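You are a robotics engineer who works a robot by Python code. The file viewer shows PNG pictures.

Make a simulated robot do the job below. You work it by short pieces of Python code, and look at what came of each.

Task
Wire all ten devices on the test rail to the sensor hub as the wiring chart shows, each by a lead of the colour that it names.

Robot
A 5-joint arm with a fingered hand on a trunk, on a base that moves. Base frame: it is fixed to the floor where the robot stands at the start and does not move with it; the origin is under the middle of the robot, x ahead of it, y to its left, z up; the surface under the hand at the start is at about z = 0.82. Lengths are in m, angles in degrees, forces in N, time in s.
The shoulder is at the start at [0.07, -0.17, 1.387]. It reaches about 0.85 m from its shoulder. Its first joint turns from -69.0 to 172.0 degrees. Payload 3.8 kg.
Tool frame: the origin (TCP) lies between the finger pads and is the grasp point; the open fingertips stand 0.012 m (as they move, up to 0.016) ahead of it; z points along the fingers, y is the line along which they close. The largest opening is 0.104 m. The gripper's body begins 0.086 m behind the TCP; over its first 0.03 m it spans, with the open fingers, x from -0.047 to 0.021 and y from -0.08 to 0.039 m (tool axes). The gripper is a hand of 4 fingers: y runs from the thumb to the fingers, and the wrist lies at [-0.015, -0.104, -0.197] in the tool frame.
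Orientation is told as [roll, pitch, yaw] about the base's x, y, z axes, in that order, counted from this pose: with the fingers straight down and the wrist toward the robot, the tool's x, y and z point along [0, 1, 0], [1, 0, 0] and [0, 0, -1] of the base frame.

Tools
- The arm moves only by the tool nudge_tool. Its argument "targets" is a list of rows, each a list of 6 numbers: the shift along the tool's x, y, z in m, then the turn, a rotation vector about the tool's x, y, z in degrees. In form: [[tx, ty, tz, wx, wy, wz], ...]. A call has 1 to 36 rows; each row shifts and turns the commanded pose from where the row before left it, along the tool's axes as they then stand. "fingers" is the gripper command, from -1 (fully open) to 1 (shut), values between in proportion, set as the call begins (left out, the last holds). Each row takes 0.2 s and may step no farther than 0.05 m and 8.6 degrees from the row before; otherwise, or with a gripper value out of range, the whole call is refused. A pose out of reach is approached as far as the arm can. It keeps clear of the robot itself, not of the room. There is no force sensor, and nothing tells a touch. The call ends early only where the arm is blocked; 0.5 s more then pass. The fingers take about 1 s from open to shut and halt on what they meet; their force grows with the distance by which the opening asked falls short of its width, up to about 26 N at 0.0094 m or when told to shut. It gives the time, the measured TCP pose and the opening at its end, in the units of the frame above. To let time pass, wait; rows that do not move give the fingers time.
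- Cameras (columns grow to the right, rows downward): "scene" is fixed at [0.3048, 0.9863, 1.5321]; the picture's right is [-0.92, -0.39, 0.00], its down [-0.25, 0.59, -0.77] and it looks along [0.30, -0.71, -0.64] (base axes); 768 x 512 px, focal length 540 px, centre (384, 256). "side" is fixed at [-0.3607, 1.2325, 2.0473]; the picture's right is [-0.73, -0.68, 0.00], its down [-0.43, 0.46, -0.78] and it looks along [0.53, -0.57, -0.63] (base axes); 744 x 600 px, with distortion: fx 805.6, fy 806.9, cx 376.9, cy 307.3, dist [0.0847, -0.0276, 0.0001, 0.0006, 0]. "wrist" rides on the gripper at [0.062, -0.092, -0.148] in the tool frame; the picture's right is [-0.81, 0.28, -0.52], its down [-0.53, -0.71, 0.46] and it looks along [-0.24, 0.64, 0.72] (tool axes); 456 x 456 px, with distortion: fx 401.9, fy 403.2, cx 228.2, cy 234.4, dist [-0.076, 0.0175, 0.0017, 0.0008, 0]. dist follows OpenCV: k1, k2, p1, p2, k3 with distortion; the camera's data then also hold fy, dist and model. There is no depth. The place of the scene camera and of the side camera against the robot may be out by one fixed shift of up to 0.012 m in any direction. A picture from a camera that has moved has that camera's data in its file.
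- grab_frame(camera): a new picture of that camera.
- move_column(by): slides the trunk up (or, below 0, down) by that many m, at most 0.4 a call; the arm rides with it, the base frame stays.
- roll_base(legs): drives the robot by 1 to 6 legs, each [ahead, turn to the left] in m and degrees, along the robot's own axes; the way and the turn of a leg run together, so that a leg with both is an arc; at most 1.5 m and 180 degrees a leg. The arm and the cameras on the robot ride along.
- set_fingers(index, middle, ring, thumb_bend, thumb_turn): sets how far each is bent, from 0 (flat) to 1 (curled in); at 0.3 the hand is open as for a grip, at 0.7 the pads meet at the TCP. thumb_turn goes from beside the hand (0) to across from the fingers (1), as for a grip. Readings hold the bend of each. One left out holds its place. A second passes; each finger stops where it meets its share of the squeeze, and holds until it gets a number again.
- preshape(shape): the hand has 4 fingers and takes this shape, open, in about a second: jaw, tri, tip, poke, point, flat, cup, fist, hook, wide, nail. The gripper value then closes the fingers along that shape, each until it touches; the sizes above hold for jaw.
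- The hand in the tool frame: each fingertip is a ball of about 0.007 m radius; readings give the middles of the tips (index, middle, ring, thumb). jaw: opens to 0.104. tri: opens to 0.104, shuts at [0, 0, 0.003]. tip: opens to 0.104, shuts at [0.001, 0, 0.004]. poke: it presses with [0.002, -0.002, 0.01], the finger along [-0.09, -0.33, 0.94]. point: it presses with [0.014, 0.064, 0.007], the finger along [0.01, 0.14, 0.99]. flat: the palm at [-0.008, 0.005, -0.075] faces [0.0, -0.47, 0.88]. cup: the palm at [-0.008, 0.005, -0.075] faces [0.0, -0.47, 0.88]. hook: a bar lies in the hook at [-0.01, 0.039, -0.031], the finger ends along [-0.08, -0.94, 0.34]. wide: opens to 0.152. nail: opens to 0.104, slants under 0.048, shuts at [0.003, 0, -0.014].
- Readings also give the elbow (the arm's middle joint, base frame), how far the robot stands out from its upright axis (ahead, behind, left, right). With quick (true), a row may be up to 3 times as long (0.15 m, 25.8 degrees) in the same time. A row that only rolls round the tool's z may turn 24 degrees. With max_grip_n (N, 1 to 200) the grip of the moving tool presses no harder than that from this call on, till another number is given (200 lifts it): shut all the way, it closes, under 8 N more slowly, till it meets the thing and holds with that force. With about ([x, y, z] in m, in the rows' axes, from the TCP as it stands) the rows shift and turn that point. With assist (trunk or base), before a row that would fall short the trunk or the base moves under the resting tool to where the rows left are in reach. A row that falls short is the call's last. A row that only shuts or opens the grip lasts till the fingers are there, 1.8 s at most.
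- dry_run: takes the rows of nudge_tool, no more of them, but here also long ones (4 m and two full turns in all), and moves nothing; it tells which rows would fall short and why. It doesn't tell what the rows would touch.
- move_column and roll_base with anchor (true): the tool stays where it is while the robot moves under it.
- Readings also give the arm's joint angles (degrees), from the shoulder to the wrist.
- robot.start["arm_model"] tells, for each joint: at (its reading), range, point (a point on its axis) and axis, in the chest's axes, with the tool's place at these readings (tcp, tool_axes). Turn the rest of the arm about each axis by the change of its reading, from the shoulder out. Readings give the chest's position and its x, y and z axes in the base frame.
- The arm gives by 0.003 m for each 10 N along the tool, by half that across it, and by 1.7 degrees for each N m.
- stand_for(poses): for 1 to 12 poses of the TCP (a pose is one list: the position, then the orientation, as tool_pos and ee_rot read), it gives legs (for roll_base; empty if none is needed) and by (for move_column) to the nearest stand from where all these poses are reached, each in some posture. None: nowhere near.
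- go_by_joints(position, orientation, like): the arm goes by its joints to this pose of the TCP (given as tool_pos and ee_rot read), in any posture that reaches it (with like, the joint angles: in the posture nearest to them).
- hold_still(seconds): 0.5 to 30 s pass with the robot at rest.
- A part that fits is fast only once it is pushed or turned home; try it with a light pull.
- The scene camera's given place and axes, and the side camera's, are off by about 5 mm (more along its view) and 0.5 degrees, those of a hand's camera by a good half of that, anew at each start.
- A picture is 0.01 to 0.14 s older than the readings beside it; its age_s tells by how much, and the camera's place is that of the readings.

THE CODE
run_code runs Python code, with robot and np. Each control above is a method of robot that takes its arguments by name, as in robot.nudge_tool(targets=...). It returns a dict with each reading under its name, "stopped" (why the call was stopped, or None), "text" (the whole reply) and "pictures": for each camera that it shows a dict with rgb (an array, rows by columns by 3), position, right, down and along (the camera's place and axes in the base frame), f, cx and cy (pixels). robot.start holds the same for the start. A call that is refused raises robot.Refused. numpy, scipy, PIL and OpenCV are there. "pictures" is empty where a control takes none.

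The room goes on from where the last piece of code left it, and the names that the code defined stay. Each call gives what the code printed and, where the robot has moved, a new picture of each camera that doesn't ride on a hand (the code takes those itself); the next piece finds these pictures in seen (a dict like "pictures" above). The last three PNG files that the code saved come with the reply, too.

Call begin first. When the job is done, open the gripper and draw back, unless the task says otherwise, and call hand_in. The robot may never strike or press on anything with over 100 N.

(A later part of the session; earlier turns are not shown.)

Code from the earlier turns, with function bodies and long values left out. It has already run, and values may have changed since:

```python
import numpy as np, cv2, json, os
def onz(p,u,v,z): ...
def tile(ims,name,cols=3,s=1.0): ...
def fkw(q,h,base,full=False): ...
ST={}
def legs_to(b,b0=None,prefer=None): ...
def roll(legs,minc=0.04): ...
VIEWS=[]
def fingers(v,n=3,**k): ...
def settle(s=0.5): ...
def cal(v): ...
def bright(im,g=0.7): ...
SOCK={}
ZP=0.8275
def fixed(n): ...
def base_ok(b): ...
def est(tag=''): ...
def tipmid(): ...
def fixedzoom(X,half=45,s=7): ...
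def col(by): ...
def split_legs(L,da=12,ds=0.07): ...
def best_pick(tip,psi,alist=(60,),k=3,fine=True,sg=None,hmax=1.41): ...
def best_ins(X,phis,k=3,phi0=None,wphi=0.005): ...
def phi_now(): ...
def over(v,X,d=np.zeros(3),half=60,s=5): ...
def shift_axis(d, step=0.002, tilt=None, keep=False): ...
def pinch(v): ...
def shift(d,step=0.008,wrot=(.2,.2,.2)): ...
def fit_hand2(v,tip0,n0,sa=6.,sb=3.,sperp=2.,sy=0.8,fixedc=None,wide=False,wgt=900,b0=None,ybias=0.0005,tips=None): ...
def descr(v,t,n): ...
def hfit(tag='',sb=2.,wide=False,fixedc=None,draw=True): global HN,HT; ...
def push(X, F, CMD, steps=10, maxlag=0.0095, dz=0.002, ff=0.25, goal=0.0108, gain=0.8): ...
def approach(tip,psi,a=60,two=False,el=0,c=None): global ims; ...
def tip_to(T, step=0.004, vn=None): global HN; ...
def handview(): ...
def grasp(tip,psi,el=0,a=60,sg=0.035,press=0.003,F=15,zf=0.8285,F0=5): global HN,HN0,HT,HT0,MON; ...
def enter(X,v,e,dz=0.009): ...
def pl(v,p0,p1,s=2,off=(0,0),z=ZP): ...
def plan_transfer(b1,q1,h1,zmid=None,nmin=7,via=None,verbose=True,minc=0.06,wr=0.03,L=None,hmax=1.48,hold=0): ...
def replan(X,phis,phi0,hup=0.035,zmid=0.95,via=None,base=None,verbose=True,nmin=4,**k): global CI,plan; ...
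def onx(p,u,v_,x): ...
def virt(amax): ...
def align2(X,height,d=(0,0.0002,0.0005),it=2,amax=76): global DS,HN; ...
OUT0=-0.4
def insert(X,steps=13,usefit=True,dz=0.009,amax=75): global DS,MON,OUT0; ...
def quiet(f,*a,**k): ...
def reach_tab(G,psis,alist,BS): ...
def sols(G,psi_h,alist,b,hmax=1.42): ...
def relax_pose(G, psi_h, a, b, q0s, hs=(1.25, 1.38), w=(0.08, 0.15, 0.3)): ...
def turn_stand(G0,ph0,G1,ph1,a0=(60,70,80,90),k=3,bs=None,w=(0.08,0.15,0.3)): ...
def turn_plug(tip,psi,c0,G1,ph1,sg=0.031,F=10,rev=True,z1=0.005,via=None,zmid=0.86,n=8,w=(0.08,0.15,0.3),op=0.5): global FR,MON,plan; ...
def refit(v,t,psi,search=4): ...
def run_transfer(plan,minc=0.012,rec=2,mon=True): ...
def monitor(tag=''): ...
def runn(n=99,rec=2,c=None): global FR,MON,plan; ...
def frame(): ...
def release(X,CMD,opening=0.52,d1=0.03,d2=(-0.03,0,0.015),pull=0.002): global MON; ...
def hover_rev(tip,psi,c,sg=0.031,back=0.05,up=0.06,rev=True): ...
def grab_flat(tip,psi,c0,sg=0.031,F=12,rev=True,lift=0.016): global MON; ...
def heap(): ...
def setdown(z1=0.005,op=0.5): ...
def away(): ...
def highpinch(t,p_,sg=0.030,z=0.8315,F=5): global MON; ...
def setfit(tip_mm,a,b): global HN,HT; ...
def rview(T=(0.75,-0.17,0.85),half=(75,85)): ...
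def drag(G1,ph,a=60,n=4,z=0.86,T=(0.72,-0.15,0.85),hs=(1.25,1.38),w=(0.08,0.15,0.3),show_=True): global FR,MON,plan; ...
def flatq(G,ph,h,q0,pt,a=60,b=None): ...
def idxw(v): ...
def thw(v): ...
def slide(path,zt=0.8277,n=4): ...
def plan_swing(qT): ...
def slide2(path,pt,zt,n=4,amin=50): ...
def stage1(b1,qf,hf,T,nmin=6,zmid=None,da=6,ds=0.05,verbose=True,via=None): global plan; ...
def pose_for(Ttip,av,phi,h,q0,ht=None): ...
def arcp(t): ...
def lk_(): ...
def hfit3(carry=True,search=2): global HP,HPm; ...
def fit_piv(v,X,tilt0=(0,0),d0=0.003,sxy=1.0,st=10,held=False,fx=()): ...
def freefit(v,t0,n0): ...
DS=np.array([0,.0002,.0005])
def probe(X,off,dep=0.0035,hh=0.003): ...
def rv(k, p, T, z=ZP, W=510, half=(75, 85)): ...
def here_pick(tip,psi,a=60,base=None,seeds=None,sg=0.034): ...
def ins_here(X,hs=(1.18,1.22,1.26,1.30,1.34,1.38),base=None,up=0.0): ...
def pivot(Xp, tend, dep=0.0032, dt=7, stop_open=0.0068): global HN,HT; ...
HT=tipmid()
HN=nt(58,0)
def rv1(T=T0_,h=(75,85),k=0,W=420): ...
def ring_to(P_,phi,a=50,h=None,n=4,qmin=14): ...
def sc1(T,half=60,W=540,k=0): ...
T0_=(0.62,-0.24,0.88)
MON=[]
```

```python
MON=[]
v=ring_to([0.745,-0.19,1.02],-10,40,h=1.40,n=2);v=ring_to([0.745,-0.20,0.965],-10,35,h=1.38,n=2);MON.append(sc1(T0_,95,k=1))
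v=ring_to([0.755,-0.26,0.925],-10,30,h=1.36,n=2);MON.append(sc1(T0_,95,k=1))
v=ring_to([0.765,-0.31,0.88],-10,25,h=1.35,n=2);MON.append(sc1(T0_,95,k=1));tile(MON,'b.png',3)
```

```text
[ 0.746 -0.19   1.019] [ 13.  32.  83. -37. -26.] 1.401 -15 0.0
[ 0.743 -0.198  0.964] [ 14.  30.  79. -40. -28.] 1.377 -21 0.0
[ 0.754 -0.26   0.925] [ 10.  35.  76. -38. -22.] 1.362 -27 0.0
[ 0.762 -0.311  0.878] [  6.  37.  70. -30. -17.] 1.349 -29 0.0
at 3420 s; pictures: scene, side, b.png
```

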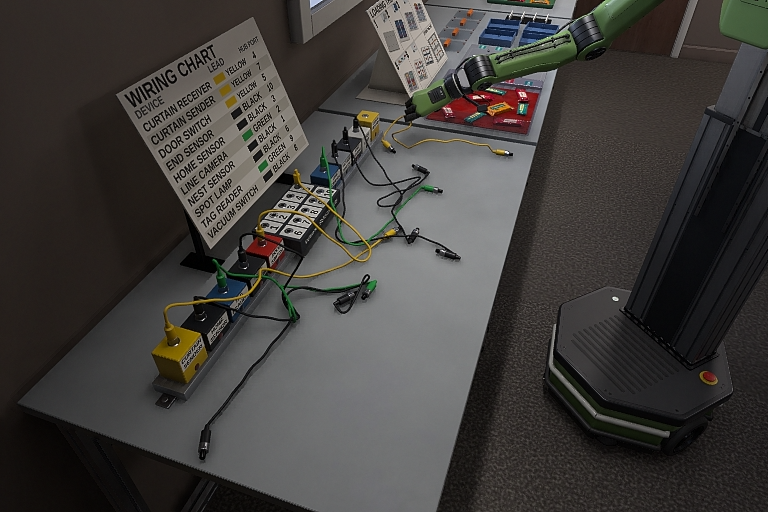

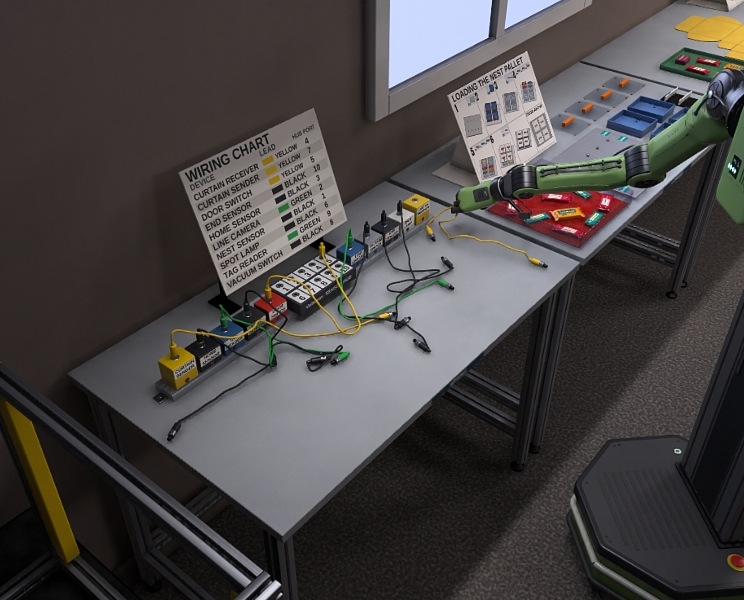

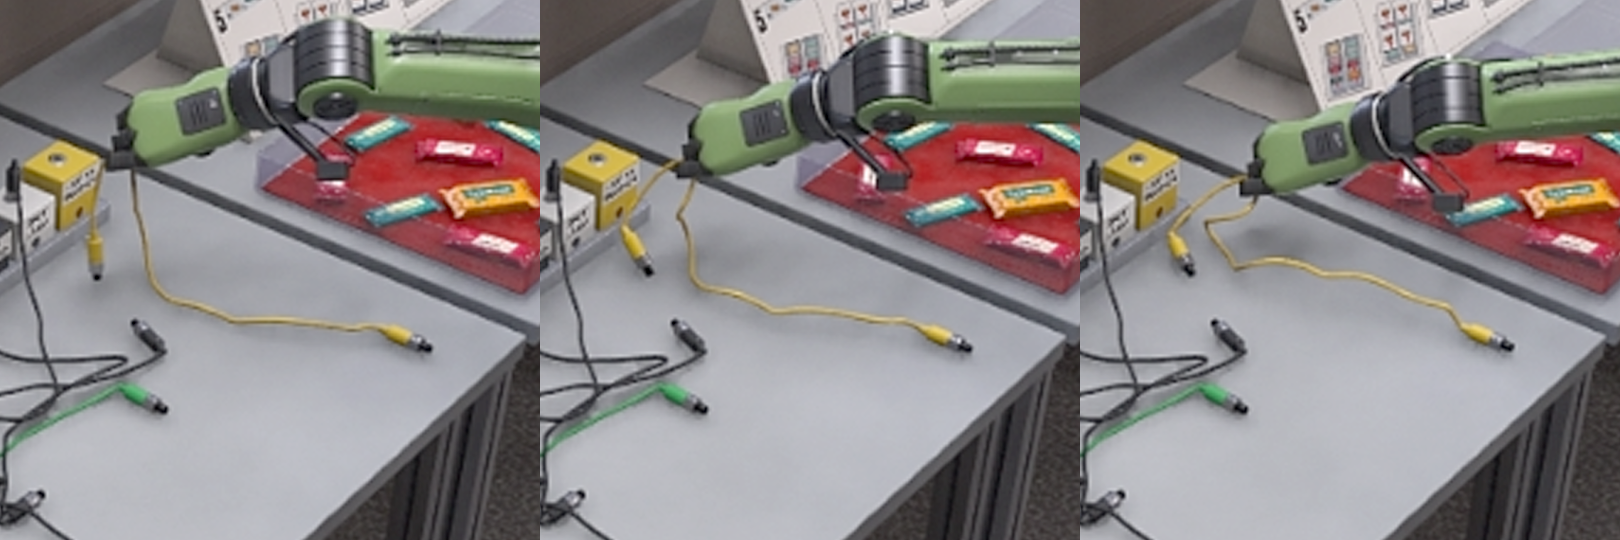

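```python
MON=[];col(-0.02);fingers(-0.5,6);settle();MON.append(sc1((0.74,-0.27,0.85),55,k=1));v=est();print([np.round(v['Pm']+v['Rm']@t,3) for t in v['tips']])
shift([-0.03,0.0,0.01],0.006,wrot=(.05,.05,.05));shift([-0.02,0,0.03],0.006,wrot=(.05,.05,.05));settle();MON.append(sc1((0.74,-0.27,0.85),55,k=1));v=est();MON.append(cv2.resize(bright(v['rgb'],0.55),(540,540)));tile(MON,'b.png',3)
```

```text
[array([ 0.798, -0.278,  0.848]), array([ 0.745, -0.306,  0.89 ]), array([ 0.747, -0.31 ,  0.908]), array([ 0.752, -0.358,  0.851])]
at 3429 s; pictures: scene, side, b.png
```

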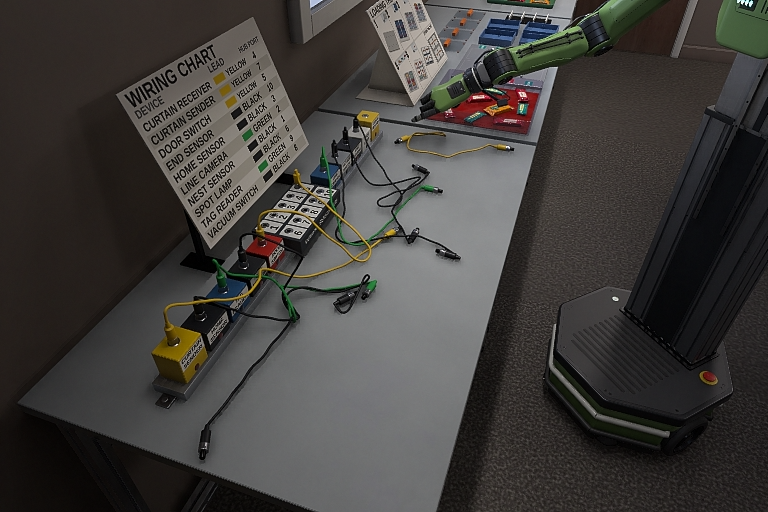

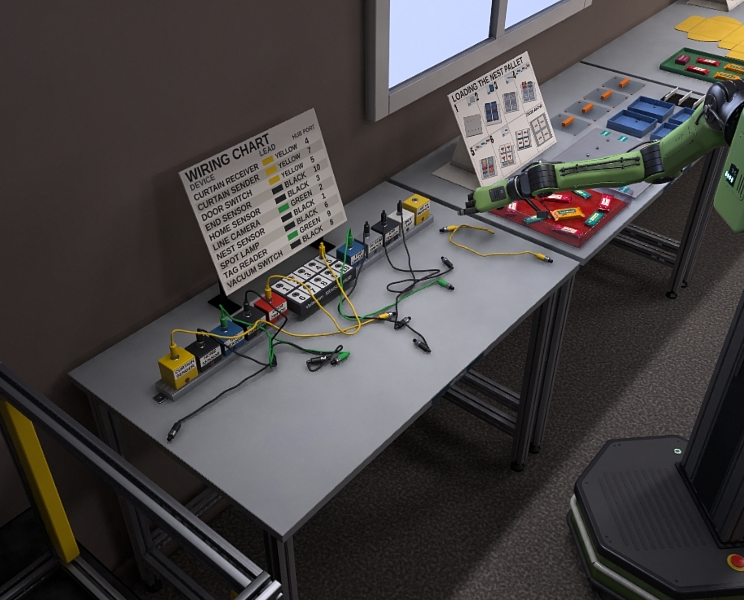

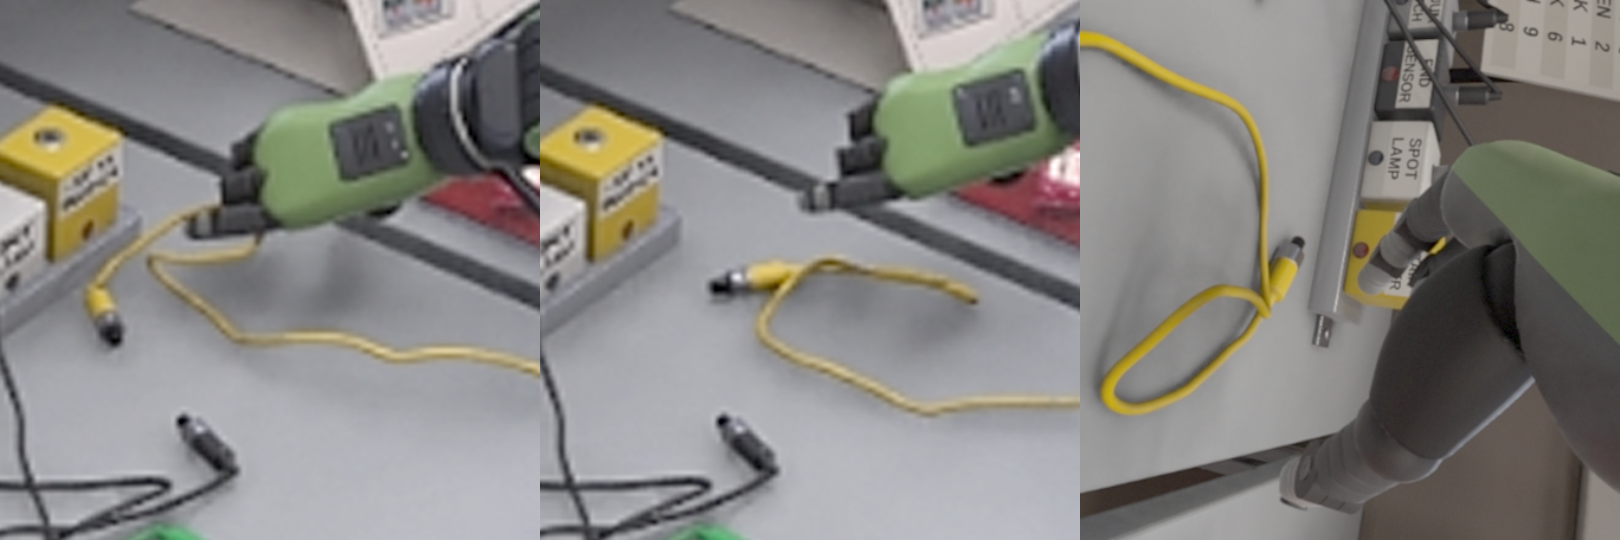

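```python
col(0.08);cs=fixed('scene');cd=fixed('side');a_,b_=onz(cs,514.5,149.7,ZP),onz(cs,496,147,ZP);a2,b2=onz(cd,552.5,261,ZP),onz(cd,537,255.5,ZP);print(a_,b_,a2,b2)
t_=(a_+a2)/2;p_=np.degrees(np.arctan2(*(a_+a2-b_-b2)[1::-1]))%360;print(t_,p_)
cs_=best_pick(t_,p_,k=4)
```

```text
[ 0.4823 -0.3299  0.8275] [ 0.5309 -0.3255  0.8275] [ 0.4835 -0.3355  0.8275] [ 0.5268 -0.3288  0.8275]
[ 0.4829 -0.3327  0.8275] 186.87053668994545
{'tot': np.float64(0.449), 'score': np.float64(0.855), 'base': array([ 0.04, -0.75, 90.  ]), 'h': np.float64(1.141), 'q': array([-46.221,  99.953,  76.897,  41.499, 114.574]), 'sl': np.float64(14.002), 'a': np.int64(60)}
{'tot': np.float64(0.426), 'score': np.float64(0.675), 'base': array([-0.04, -0.55, 70.  ]), 'h': np.float64(1.126), 'q': array([-49.492, 105.85 ,  75.908,  54.867, 103.727]), 'sl': np.float64(8.109), 'a': np.int64(60)}
{'tot': np.float64(0.414), 'score': np.float64(0.504), 'base': array([-0.063, -0.427, 59.616]), 'h': np.float64(1.122), 'q': array([-52.846, 108.527,  72.534,  63.48 ,  96.275]), 'sl': np.float64(6.597), 'a': np.int64(60)}
{'tot': np.float64(0.414), 'score': np.float64(0.479), 'base': array([ 0.034, -0.313, 39.616]), 'h': np.float64(1.127), 'q': array([-53.438, 120.199,  95.361,  51.32 ,  89.28 ]), 'sl': np.float64(4.081), 'a': np.int64(60)}
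at 3431 s; pictures: scene, side
```

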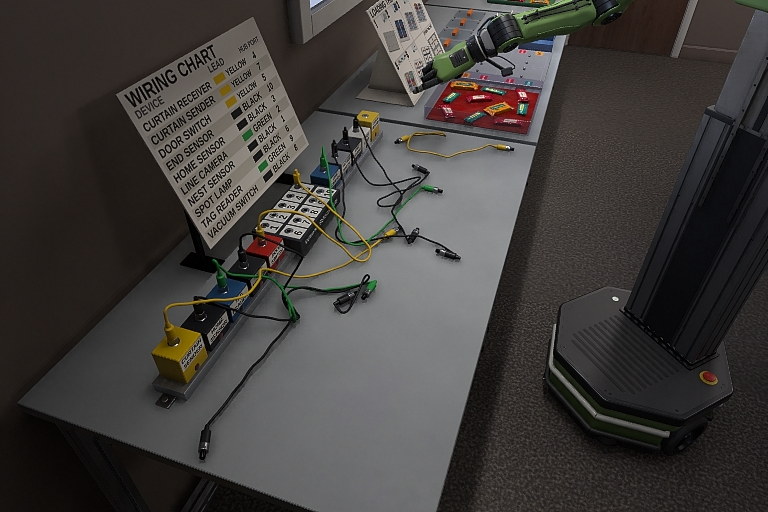

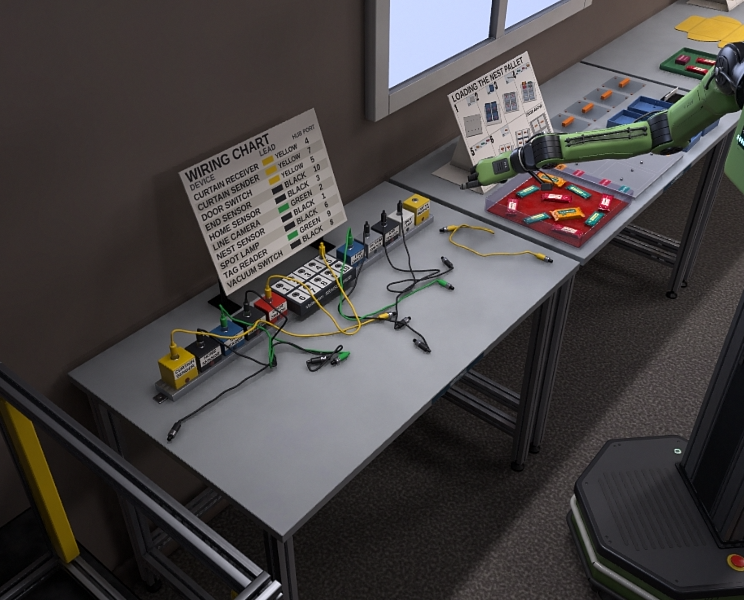

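```python
cs_=best_pick(t_,p_,(66,),k=4);c=cs_[0];tip,psi,el=approach(t_,p_,66,c=c)
```

```text
{'tot': np.float64(0.617), 'score': np.float64(0.642), 'base': array([-0.031, -0.389, 49.616]), 'h': np.float64(1.123), 'q': array([-51.215, 116.101,  86.568,  50.971,  91.837]), 'sl': np.float64(4.608), 'a': np.int64(66)}
{'tot': np.float64(0.491), 'score': np.float64(0.854), 'base': array([ 0. , -0.6, 70. ]), 'h': np.float64(1.126), 'q': array([-47.028, 110.671,  88.677,  38.227, 105.341]), 'sl': np.float64(6.197), 'a': np.int64(66)}
{'tot': np.float64(0.479), 'score': np.float64(0.768), 'base': array([-0.04, -0.65, 80.  ]), 'h': np.float64(1.139), 'q': array([-49.007, 103.347,  72.617,  47.318, 105.479]), 'sl': np.float64(9.719), 'a': np.int64(66)}
{'tot': np.float64(0.478), 'score': np.float64(0.906), 'base': array([ 0.04, -0.7 , 80.  ]), 'h': np.float64(1.126), 'q': array([-45.585, 108.936,  89.224,  31.663, 111.963]), 'sl': np.float64(6.832), 'a': np.int64(66)}
plug [ 0.4831 -0.3356  0.8275] 183.57870517247312 0.25994782603621974
at 3445 s; pictures: scene, side, a.png
```

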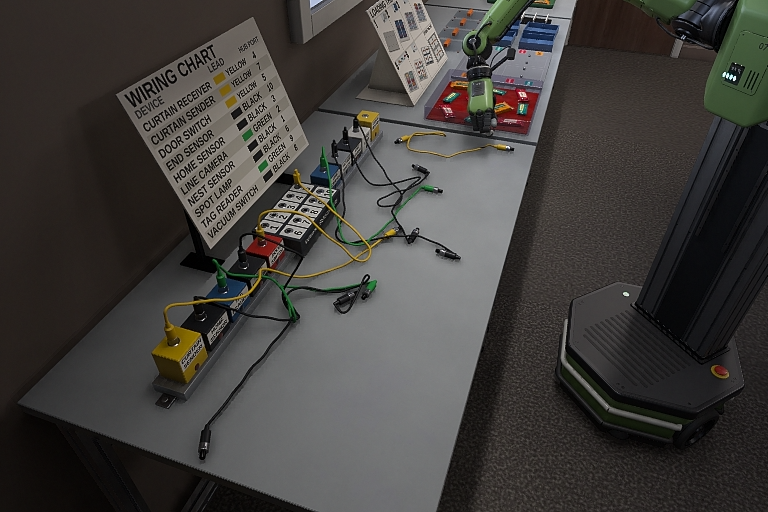

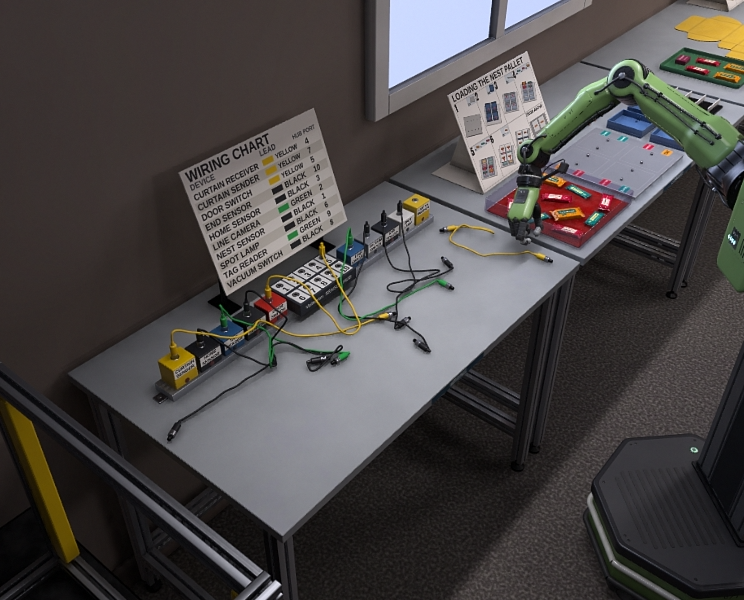

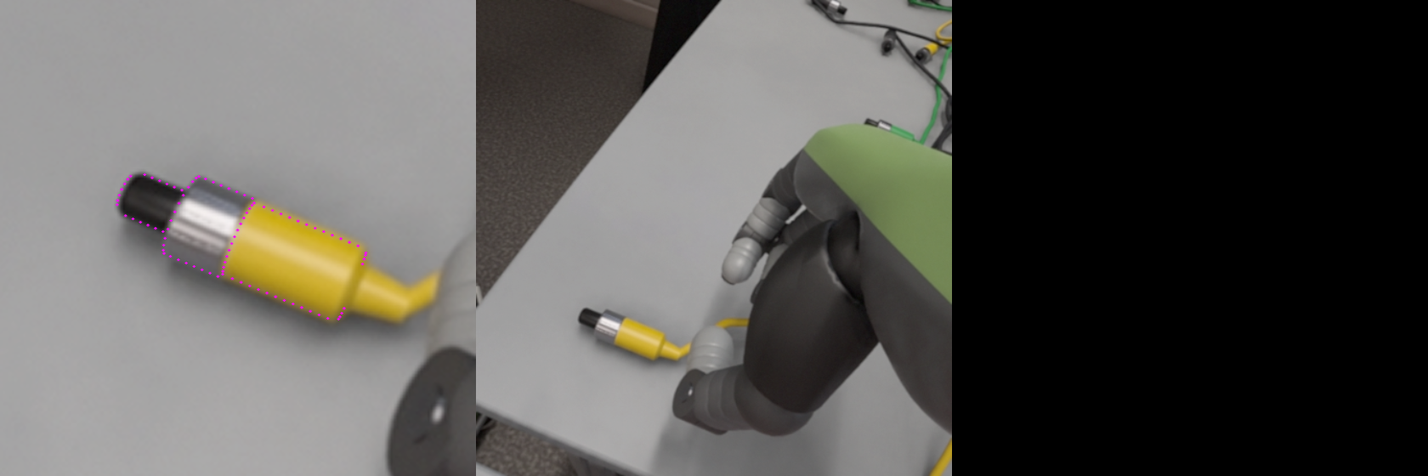

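```python
v=grasp(tip,psi,el,a=66,sg=0.034,F=20);X=SOCK['receiver'];col(0.05);cs_=best_ins(X,(-20,-10,0,10),k=5,phi0=-5)
```

```text
pre err [-0.6307  1.133   0.2969] [ 0.1123 -0.0356  0.1125]
down [-0.9753  0.6738 -0.4358] [[0.0024, 0.02, -0.0135], [-0.0091, -0.0039, -0.0472], [-0.0247, -0.0079, -0.0545], [0.0043, -0.021, -0.0146]]
pressed z [np.float64(0.8265), np.float64(0.8282)]
shut open 0.009 tip [29.9  1.2 -0.8] ab [63.4  8.6] grip s 29.6 out 0.3 side 1.1 s 0.248
lift open 0.0069 tip [29.3 -0.6  0.8] ab [61.9  4. ] grip s 30.1 out 0.8 side 0.0 s 0.254
firm open 0.0055 tip [28.9 -0.3  1.2] ab [61.4  3.9] grip s 30.4 out 0.4 side 0.1 s 0.248
{'score': np.float64(0.972), 'base': array([ 0.08, -0.25, 50.  ]), 'h': np.float64(1.335), 'q': array([  2.727,  45.172,  75.019, -25.701, -23.637]), 'k': np.float64(0.514), 'kr': np.float64(0.162), 'cl': np.float64(0.136), 'phi': np.int64(-20), 'tot': np.float64(0.797)}
{'score': np.float64(0.926), 'base': array([ 0.068, -0.272, 49.632]), 'h': np.float64(1.353), 'q': array([  9.985,  39.628,  66.758, -22.563, -31.177]), 'k': np.float64(0.537), 'kr': np.float64(0.124), 'cl': np.float64(0.136), 'phi': np.int64(-20), 'tot': np.float64(0.776)}
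{'score': np.float64(1.0), 'base': array([ 0.08, -0.3 , 50.  ]), 'h': np.float64(1.316), 'q': array([  9.411,  40.321,  76.576, -32.175, -30.273]), 'k': np.float64(0.481), 'kr': np.float64(0.125), 'cl': np.float64(0.126), 'phi': np.int64(-20), 'tot': np.float64(0.764)}
{'score': np.float64(0.944), 'base': array([ 0.08, -0.3 , 40.  ]), 'h': np.float64(1.351), 'q': array([ 22.266,  24.171,  63.661, -25.033, -50.337]), 'k': np.float64(0.528), 'kr': np.float64(0.087), 'cl': np.float64(0.136), 'phi': np.int64(-20), 'tot': np.float64(0.748)}
{'score': np.float64(0.723), 'base': array([ 0.036, -0.31 , 59.632]), 'h': np.float64(1.324), 'q': array([  5.088,  50.54 ,  64.317, -23.717, -16.998]), 'k': np.float64(0.638), 'kr': np.float64(0.197), 'cl': np.float64(0.136), 'phi': np.int64(-20), 'tot': np.float64(0.558)}
at 3457 s; pictures: scene, side, b.png
```

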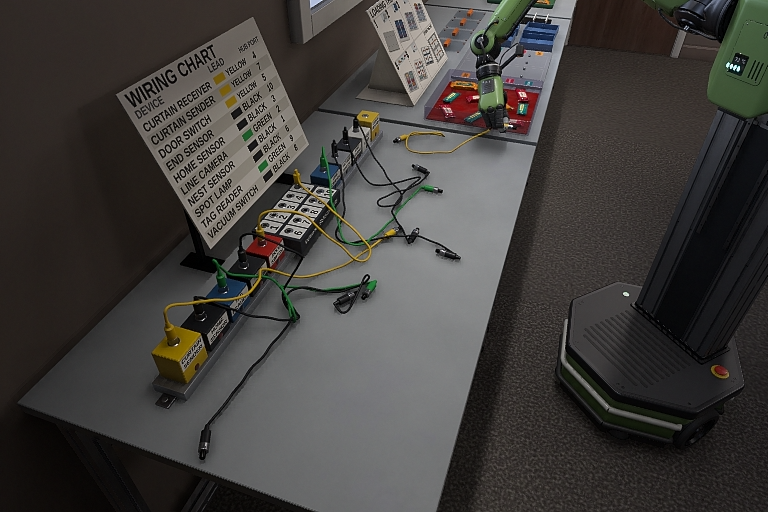

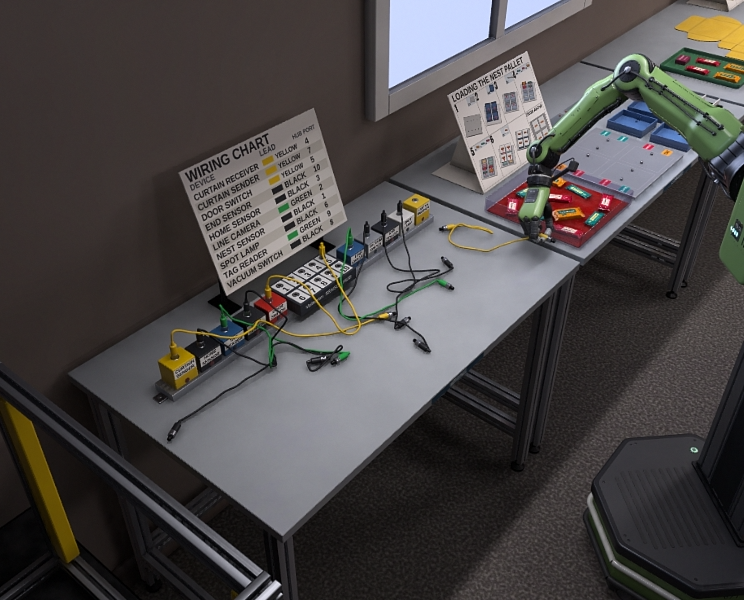

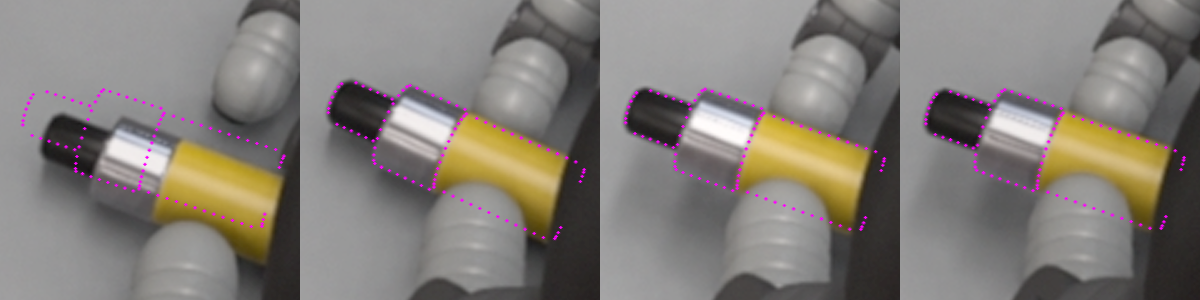

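```python
MON=[];v=hfit('chk',sb=3);print(ST['r']['fingertips'],v['tips'],{k:ST['r'][k] for k in ST['r'] if 'bend' in k or 'finger' in k.lower()});freefit(v,HT,HN)
tile([cv2.resize(bright(v['rgb'],0.6)[170:400,130:360],(690,690),interpolation=cv2.INTER_CUBIC)]+[cv2.resize(x_,(690,690),interpolation=cv2.INTER_CUBIC) for x_ in fixedzoom(pinch(v),20)],'b.png',3,0.75)
```

```text
chk open 0.0055 tip [29.  -0.5  1. ] ab [61.9  3.4] grip s 30.4 out 0.5 side 0.2 s 0.291
[[0.0029, 0.0093, -0.0123], [-0.009, -0.0017, -0.0587], [-0.0252, -0.0057, -0.0653], [0.0021, -0.0142, -0.0151]] [[ 0.0029  0.0093 -0.0123]
 [-0.009  -0.0017 -0.0587]
 [-0.0252 -0.0057 -0.0653]
 [ 0.0021 -0.0142 -0.0151]] {'bend': [0.74, 1.0, 1.0, 0.5, 1.0], 'fingertips': [[0.0029, 0.0093, -0.0123], [-0.009, -0.0017, -0.0587], [-0.0252, -0.0057, -0.0653], [0.0021, -0.0142, -0.0151]]}
-6 0.2846 tip [29.6 -3.  -3.1] ab [59.   5.5] grip s 28.5 out -4.9 side -3.2
-4 0.2875 tip [29.4 -2.1 -1.7] ab [59.8  4.7] grip s 29.2 out -3.1 side -2.1
-2 0.2897 tip [29.2 -1.3 -0.3] ab [60.9  4. ] grip s 29.8 out -1.3 side -0.9
0 0.2906 tip [29.  -0.5  1. ] ab [62.   3.3] grip s 30.4 out 0.5 side 0.2
2 0.2901 tip [28.8  0.3  2.3] ab [63.1  2.5] grip s 30.8 out 2.4 side 1.4
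4 0.2885 tip [28.6  1.1  3.6] ab [64.1  1.8] grip s 31.2 out 4.2 side 2.6
at 3457 s; pictures: b.png
```

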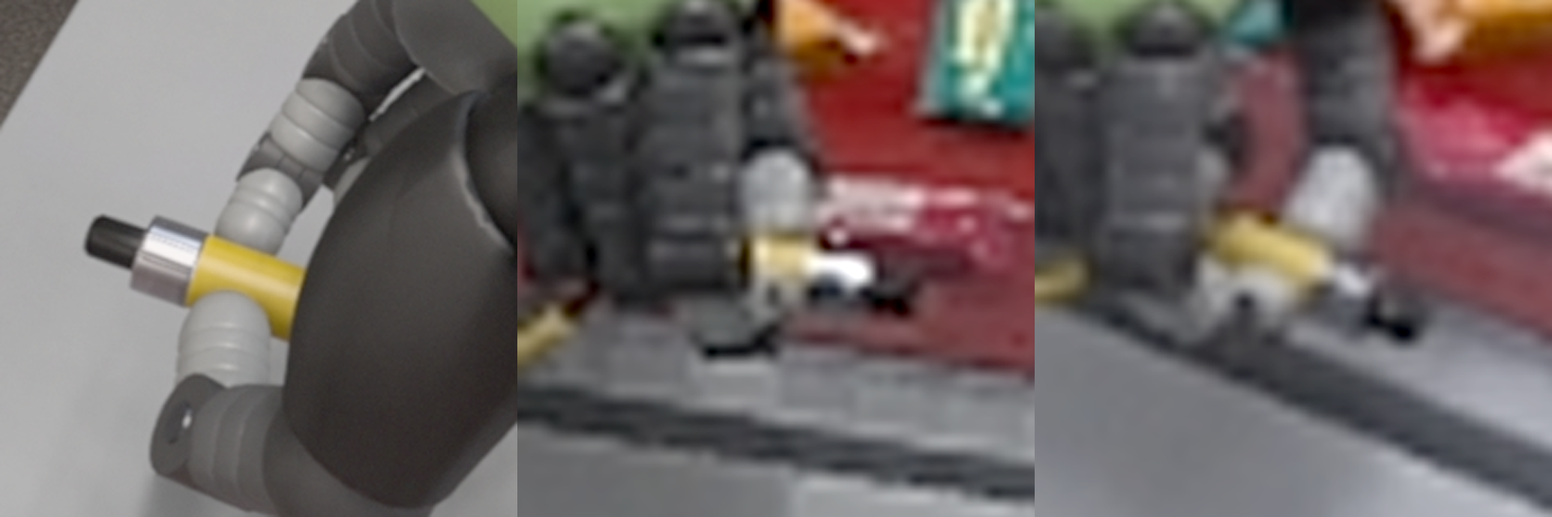

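```python
CI=c=cs_[1];plan=plan_transfer(c['base'],c['q'],c['h']+0.05,zmid=0.97,nmin=14,via=[0.68,-0.27,0.97],L=split_legs(legs_to(c['base']),da=3,ds=0.03),hold=2,verbose=False);print(min(p_['c'] for p_ in plan),[round(p_['dq']) for p_ in plan])
for p_ in plan: P_,R_=fkw(p_['q'],p_['h'],p_['b']);print(np.round(P_,2),np.round(R_@HN,1),end=' | ')
runn(rec=0)
```

```text
0.05523760190475487 [8, 9, 9, 9, 9, 9, 9, 9, 9, 9, 9, 9, 9, 9]
[ 0.54 -0.32  0.91] [-1.   0.  -0.2] | [ 0.56 -0.32  0.93] [-0.9  0.1 -0.4] | [ 0.59 -0.31  0.95] [-0.9  0.1 -0.5] | [ 0.61 -0.3   0.96] [-0.8  0.2 -0.5] | [ 0.64 -0.29  0.97] [-0.8  0.2 -0.6] | [ 0.66 -0.28  0.97] [-0.7  0.3 -0.7] | [ 0.69 -0.28  0.97] [-0.6  0.3 -0.8] | [ 0.72 -0.27  0.97] [-0.5  0.3 -0.8] | [ 0.74 -0.26  0.97] [-0.3  0.3 -0.9] | [ 0.77 -0.26  0.97] [-0.2  0.3 -0.9] | [ 0.8  -0.25  0.97] [-0.1  0.3 -1. ] | [ 0.83 -0.25  0.97] [-0.1  0.2 -1. ] | [ 0.85 -0.24  0.97] [-0.   0.1 -1. ] | [ 0.88 -0.23  0.97] [-0. -0. -1.] | [13 a62 b3 o0.2] [12 a62 b2 o-0.1] [11 a62 b2 o-0.2] [10 a63 b2 o-0.2] [9 a62 b2 o0.1] [8 a62 b2 o0.0] [7 a63 b2 o0.3] [6 a62 b3 o0.0] [5 a63 b2 o-0.2] [4 a63 b2 o-0.1] [3 a59 b3 o-0.1] [2 a59 b3 o-0.1] [1 a59 b3 o0.2] [0 a62 b2 o-0.1] 
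there open 0.0055 tip [29.  -1.2  0.7] ab [62.5  1.8] grip s 30.3 out -0.0 side -0.2 s 0.180
   tip-X [-1.4 -3.2 49.1] n [-0.03 -0.03 -1.  ] tilt 2.5 phi -22
at 3493 s; pictures: scene, side, b.png
```

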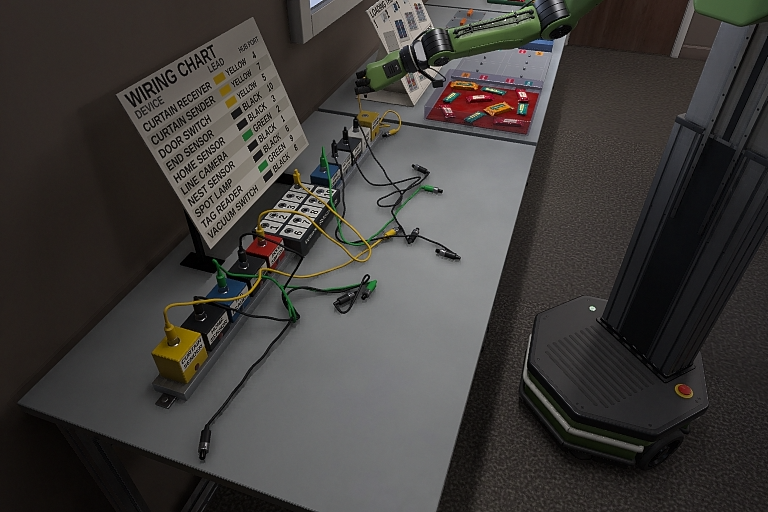

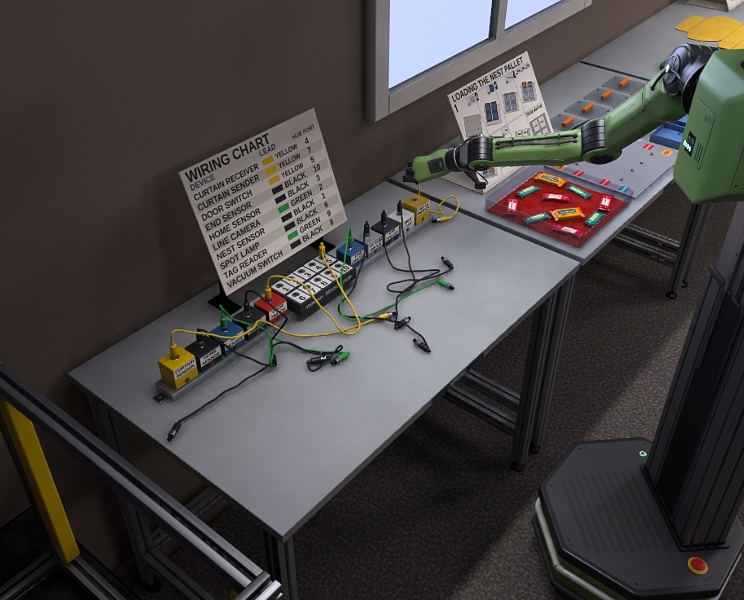

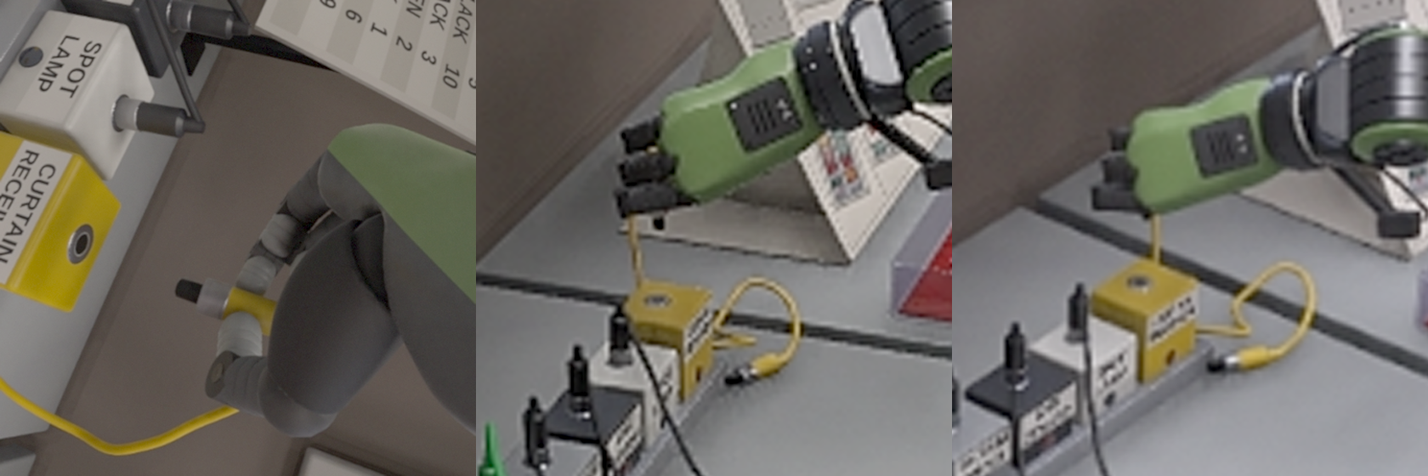

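```python
def hfit_s(tag=''):
    global HT,HN
    v=est(tag);t,n,s_=fit_hand2(v,HT,HN,sa=1.5,sb=1.5,sperp=0.7,ybias=0.0003);d=np.linalg.norm(t-HT)
    print(tag,ST['r']['opening'],descr(v,t,n),'s %.3f'%s_,'moved %.1f'%(d*1000))
    if s_>0.14: HT=(HT+t)/2;HN=(HN+n)/np.linalg.norm(HN+n)
    return v
def insert2(X,offs=(0,1.7,-1.7,3.4,-3.4),fit=True,steps=14,lat=0.0,amax=76):
    global MON,DS,OUT0,HN
    MON=[];DS=np.array([0,0.0002,0.0005]);v=est()
    if (v['Pm']+v['Rm']@HT-X)[2]>0.03: tip_to(X+[0,0,(v['Pm']+v['Rm']@HT-X)[2]],0.004,vn=virt(amax));col(-((v['Pm']+v['Rm']@HT-X)[2]-0.012))
    tip_to(X+[0,0,0.005],0.002,vn=virt(amax))
    if fit: v=hfit_s('near');v=hfit_s('near')
    v=est();MON.append(cv2.resize(over(v,X,DS,45,3.5),(315,315)));u=X-v['position'];print('elev %.0f phi %.0f'%(np.degrees(np.arcsin(-u[2]/np.linalg.norm(u))),phi_now()));u[2]=0;u/=np.linalg.norm(u);w=np.array([-u[1],u[0],0])
    m=tipmid();d=HT-m;o=np.cross(HN,[0,1,0]);OUT0=float((d-(d@HN)*HN)@o/np.linalg.norm(o));ok=False;offs=list(offs);k=0
    while k<len(offs):
        T=X+DS+offs[k]/1000*u+lat*w+[0,0,0.003];v=est();e=T-(v['Pm']+v['Rm']@HT)
        if np.linalg.norm(e)>0.0025: shift_axis(e,0.002);settle();v=est();e=T-(v['Pm']+v['Rm']@HT)
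        F,CMD=enter(X,v,e,0.0075);print('   off',offs[k],'tip',np.round((cal(VIEWS[-1])['Pm']+cal(VIEWS[-1])['Rm']@HT-X)*1000,1),ST['r']['opening'])
        if F['depth']>0.0018: ok=True;break
        if k==0 and F['depth']<-0.0005 and len(offs)>2: offs=[offs[0]]+[2*offs[0]-x_ for x_ in offs[1:]]
        shift_axis([0,0,0.0075],0.0015);settle();k+=1
    if ok: F,CMD=push(X,F,CMD,steps,maxlag=0.0135,goal=0.0103)
    tile(MON[-12:],'a.png',6,0.85);return F,CMD
setfit([29.0,-0.8,0.9],62.2,2.6);HT0,HN0=HT.copy(),HN.copy();F,CMD=insert2(X)
```

```text
near 0.0055 tip [29.  -1.3  0.6] ab [62.7  1.4] grip s 30.3 out 0.0 side -0.1 s 0.183 moved 0.6
near 0.0055 tip [29.1 -1.4  0.6] ab [62.8  1.2] grip s 30.3 out 0.0 side -0.1 s 0.186 moved 0.4
elev 16 phi -20
in depth 1.8 [0.6 0. ] s 29.6 sc 0.15 lag 1.7
   off 0 tip [-1.2  1.3 -2.3] 0.005
in depth 2.3 [5.1 0.6] s 29.9 sc 0.15 lag 1.2
   off 1.7 tip [ 1.6  0.6 -2.8] 0.0048
push 0 depth 2.6 tilt [ 2.4 -0.6] grip s 29.7 lag [ 0.5 -0.5  0.6] open 0.0047 sc 0.15 
push 1 depth 3.3 tilt [0.5 0.7] grip s 29.4 lag [0.6 0.1 1.7] open 0.0038 sc 0.15 
push 2 depth 4.9 tilt [0.8 1. ] grip s 29.3 lag [0.7 1.2 2. ] open 0.0038 sc 0.15 
push 3 depth 5.6 tilt [-1.5 -0.4] grip s 29.4 lag [0.2 1.2 4. ] open 0.0039 sc 0.15 
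push 4 depth 6.1 tilt [-1.4  0.2] grip s 28.9 lag [-0.5  2.   5.1] open 0.0039 sc 0.15 
push 5 depth 6.4 tilt [ 0.1 -0.6] grip s 28.8 lag [0.1 2.4 6.7] open 0.0044 sc 0.15 
push 6 depth 7.2 tilt [-0.   1.1] grip s 29.1 lag [-0.5  2.9  7.9] open 0.0044 sc 0.15 
push 7 depth 10.9 tilt [1.1 0.3] grip s 29.0 lag [0.  2.5 6.1] open 0.0045 sc 0.15 
push 8 depth 12.1 tilt [-1.8 -2.4] grip s 29.3 lag [0.1 3.  7. ] open 0.0045 sc 0.16
at 3517 s; pictures: scene, side, a.png
```

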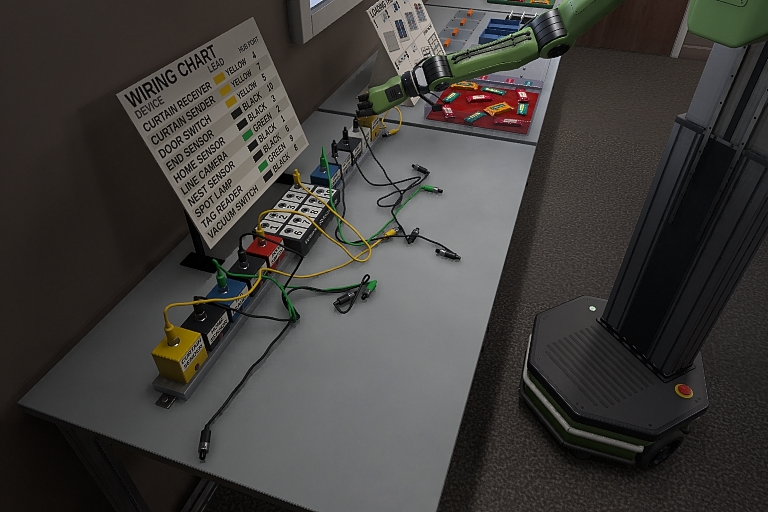

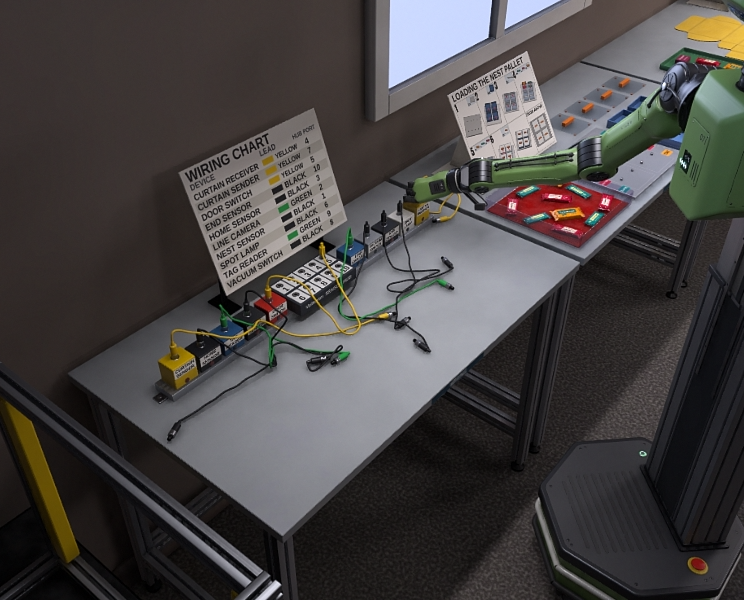

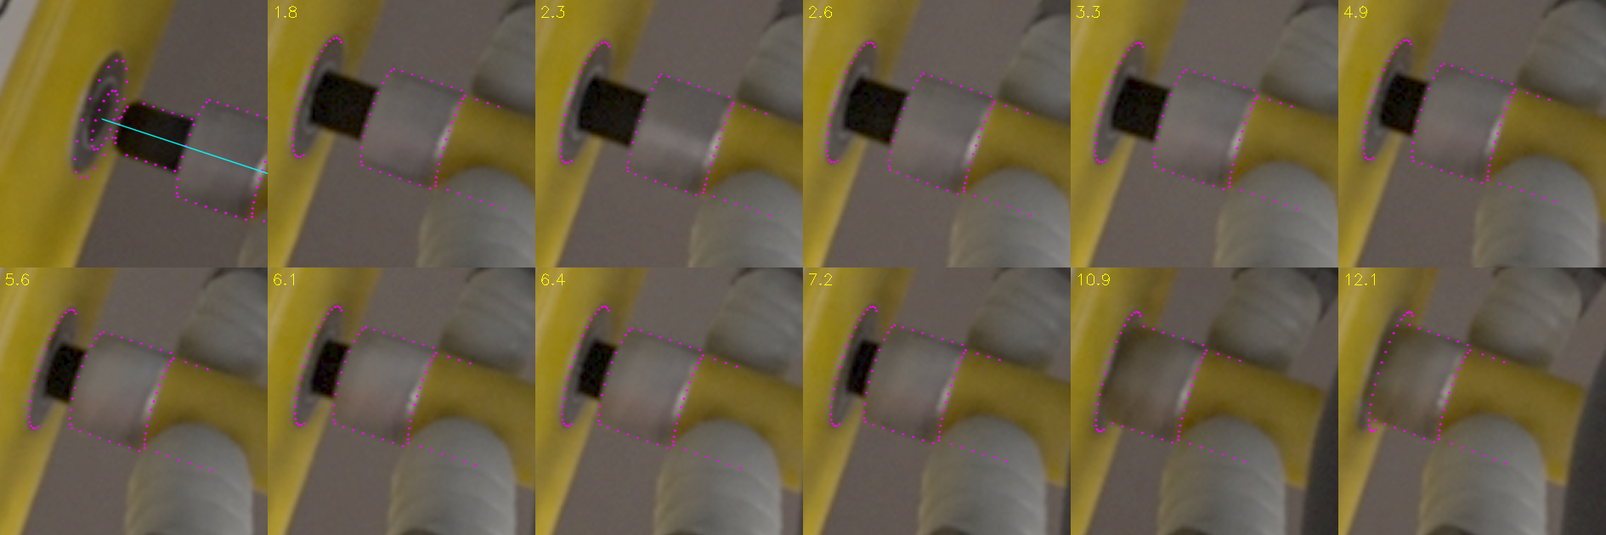

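```python
v=release(X,CMD,opening=0.58,d2=(-0.02,0.0,0.03));away();v=est();tile([cv2.resize(bright(v['rgb'],0.6),(600,600))]+rview((0.78,-0.25,0.86),(50,55)),'a.png',3,0.85)
```

```text
pull: depth 10.5 -> 10.7 lag [0.2 1.3 0.6]
released depth 11.1 [1.7 0.7] 0.0234
at 3530 s; pictures: scene, side, b.png, a.png
```

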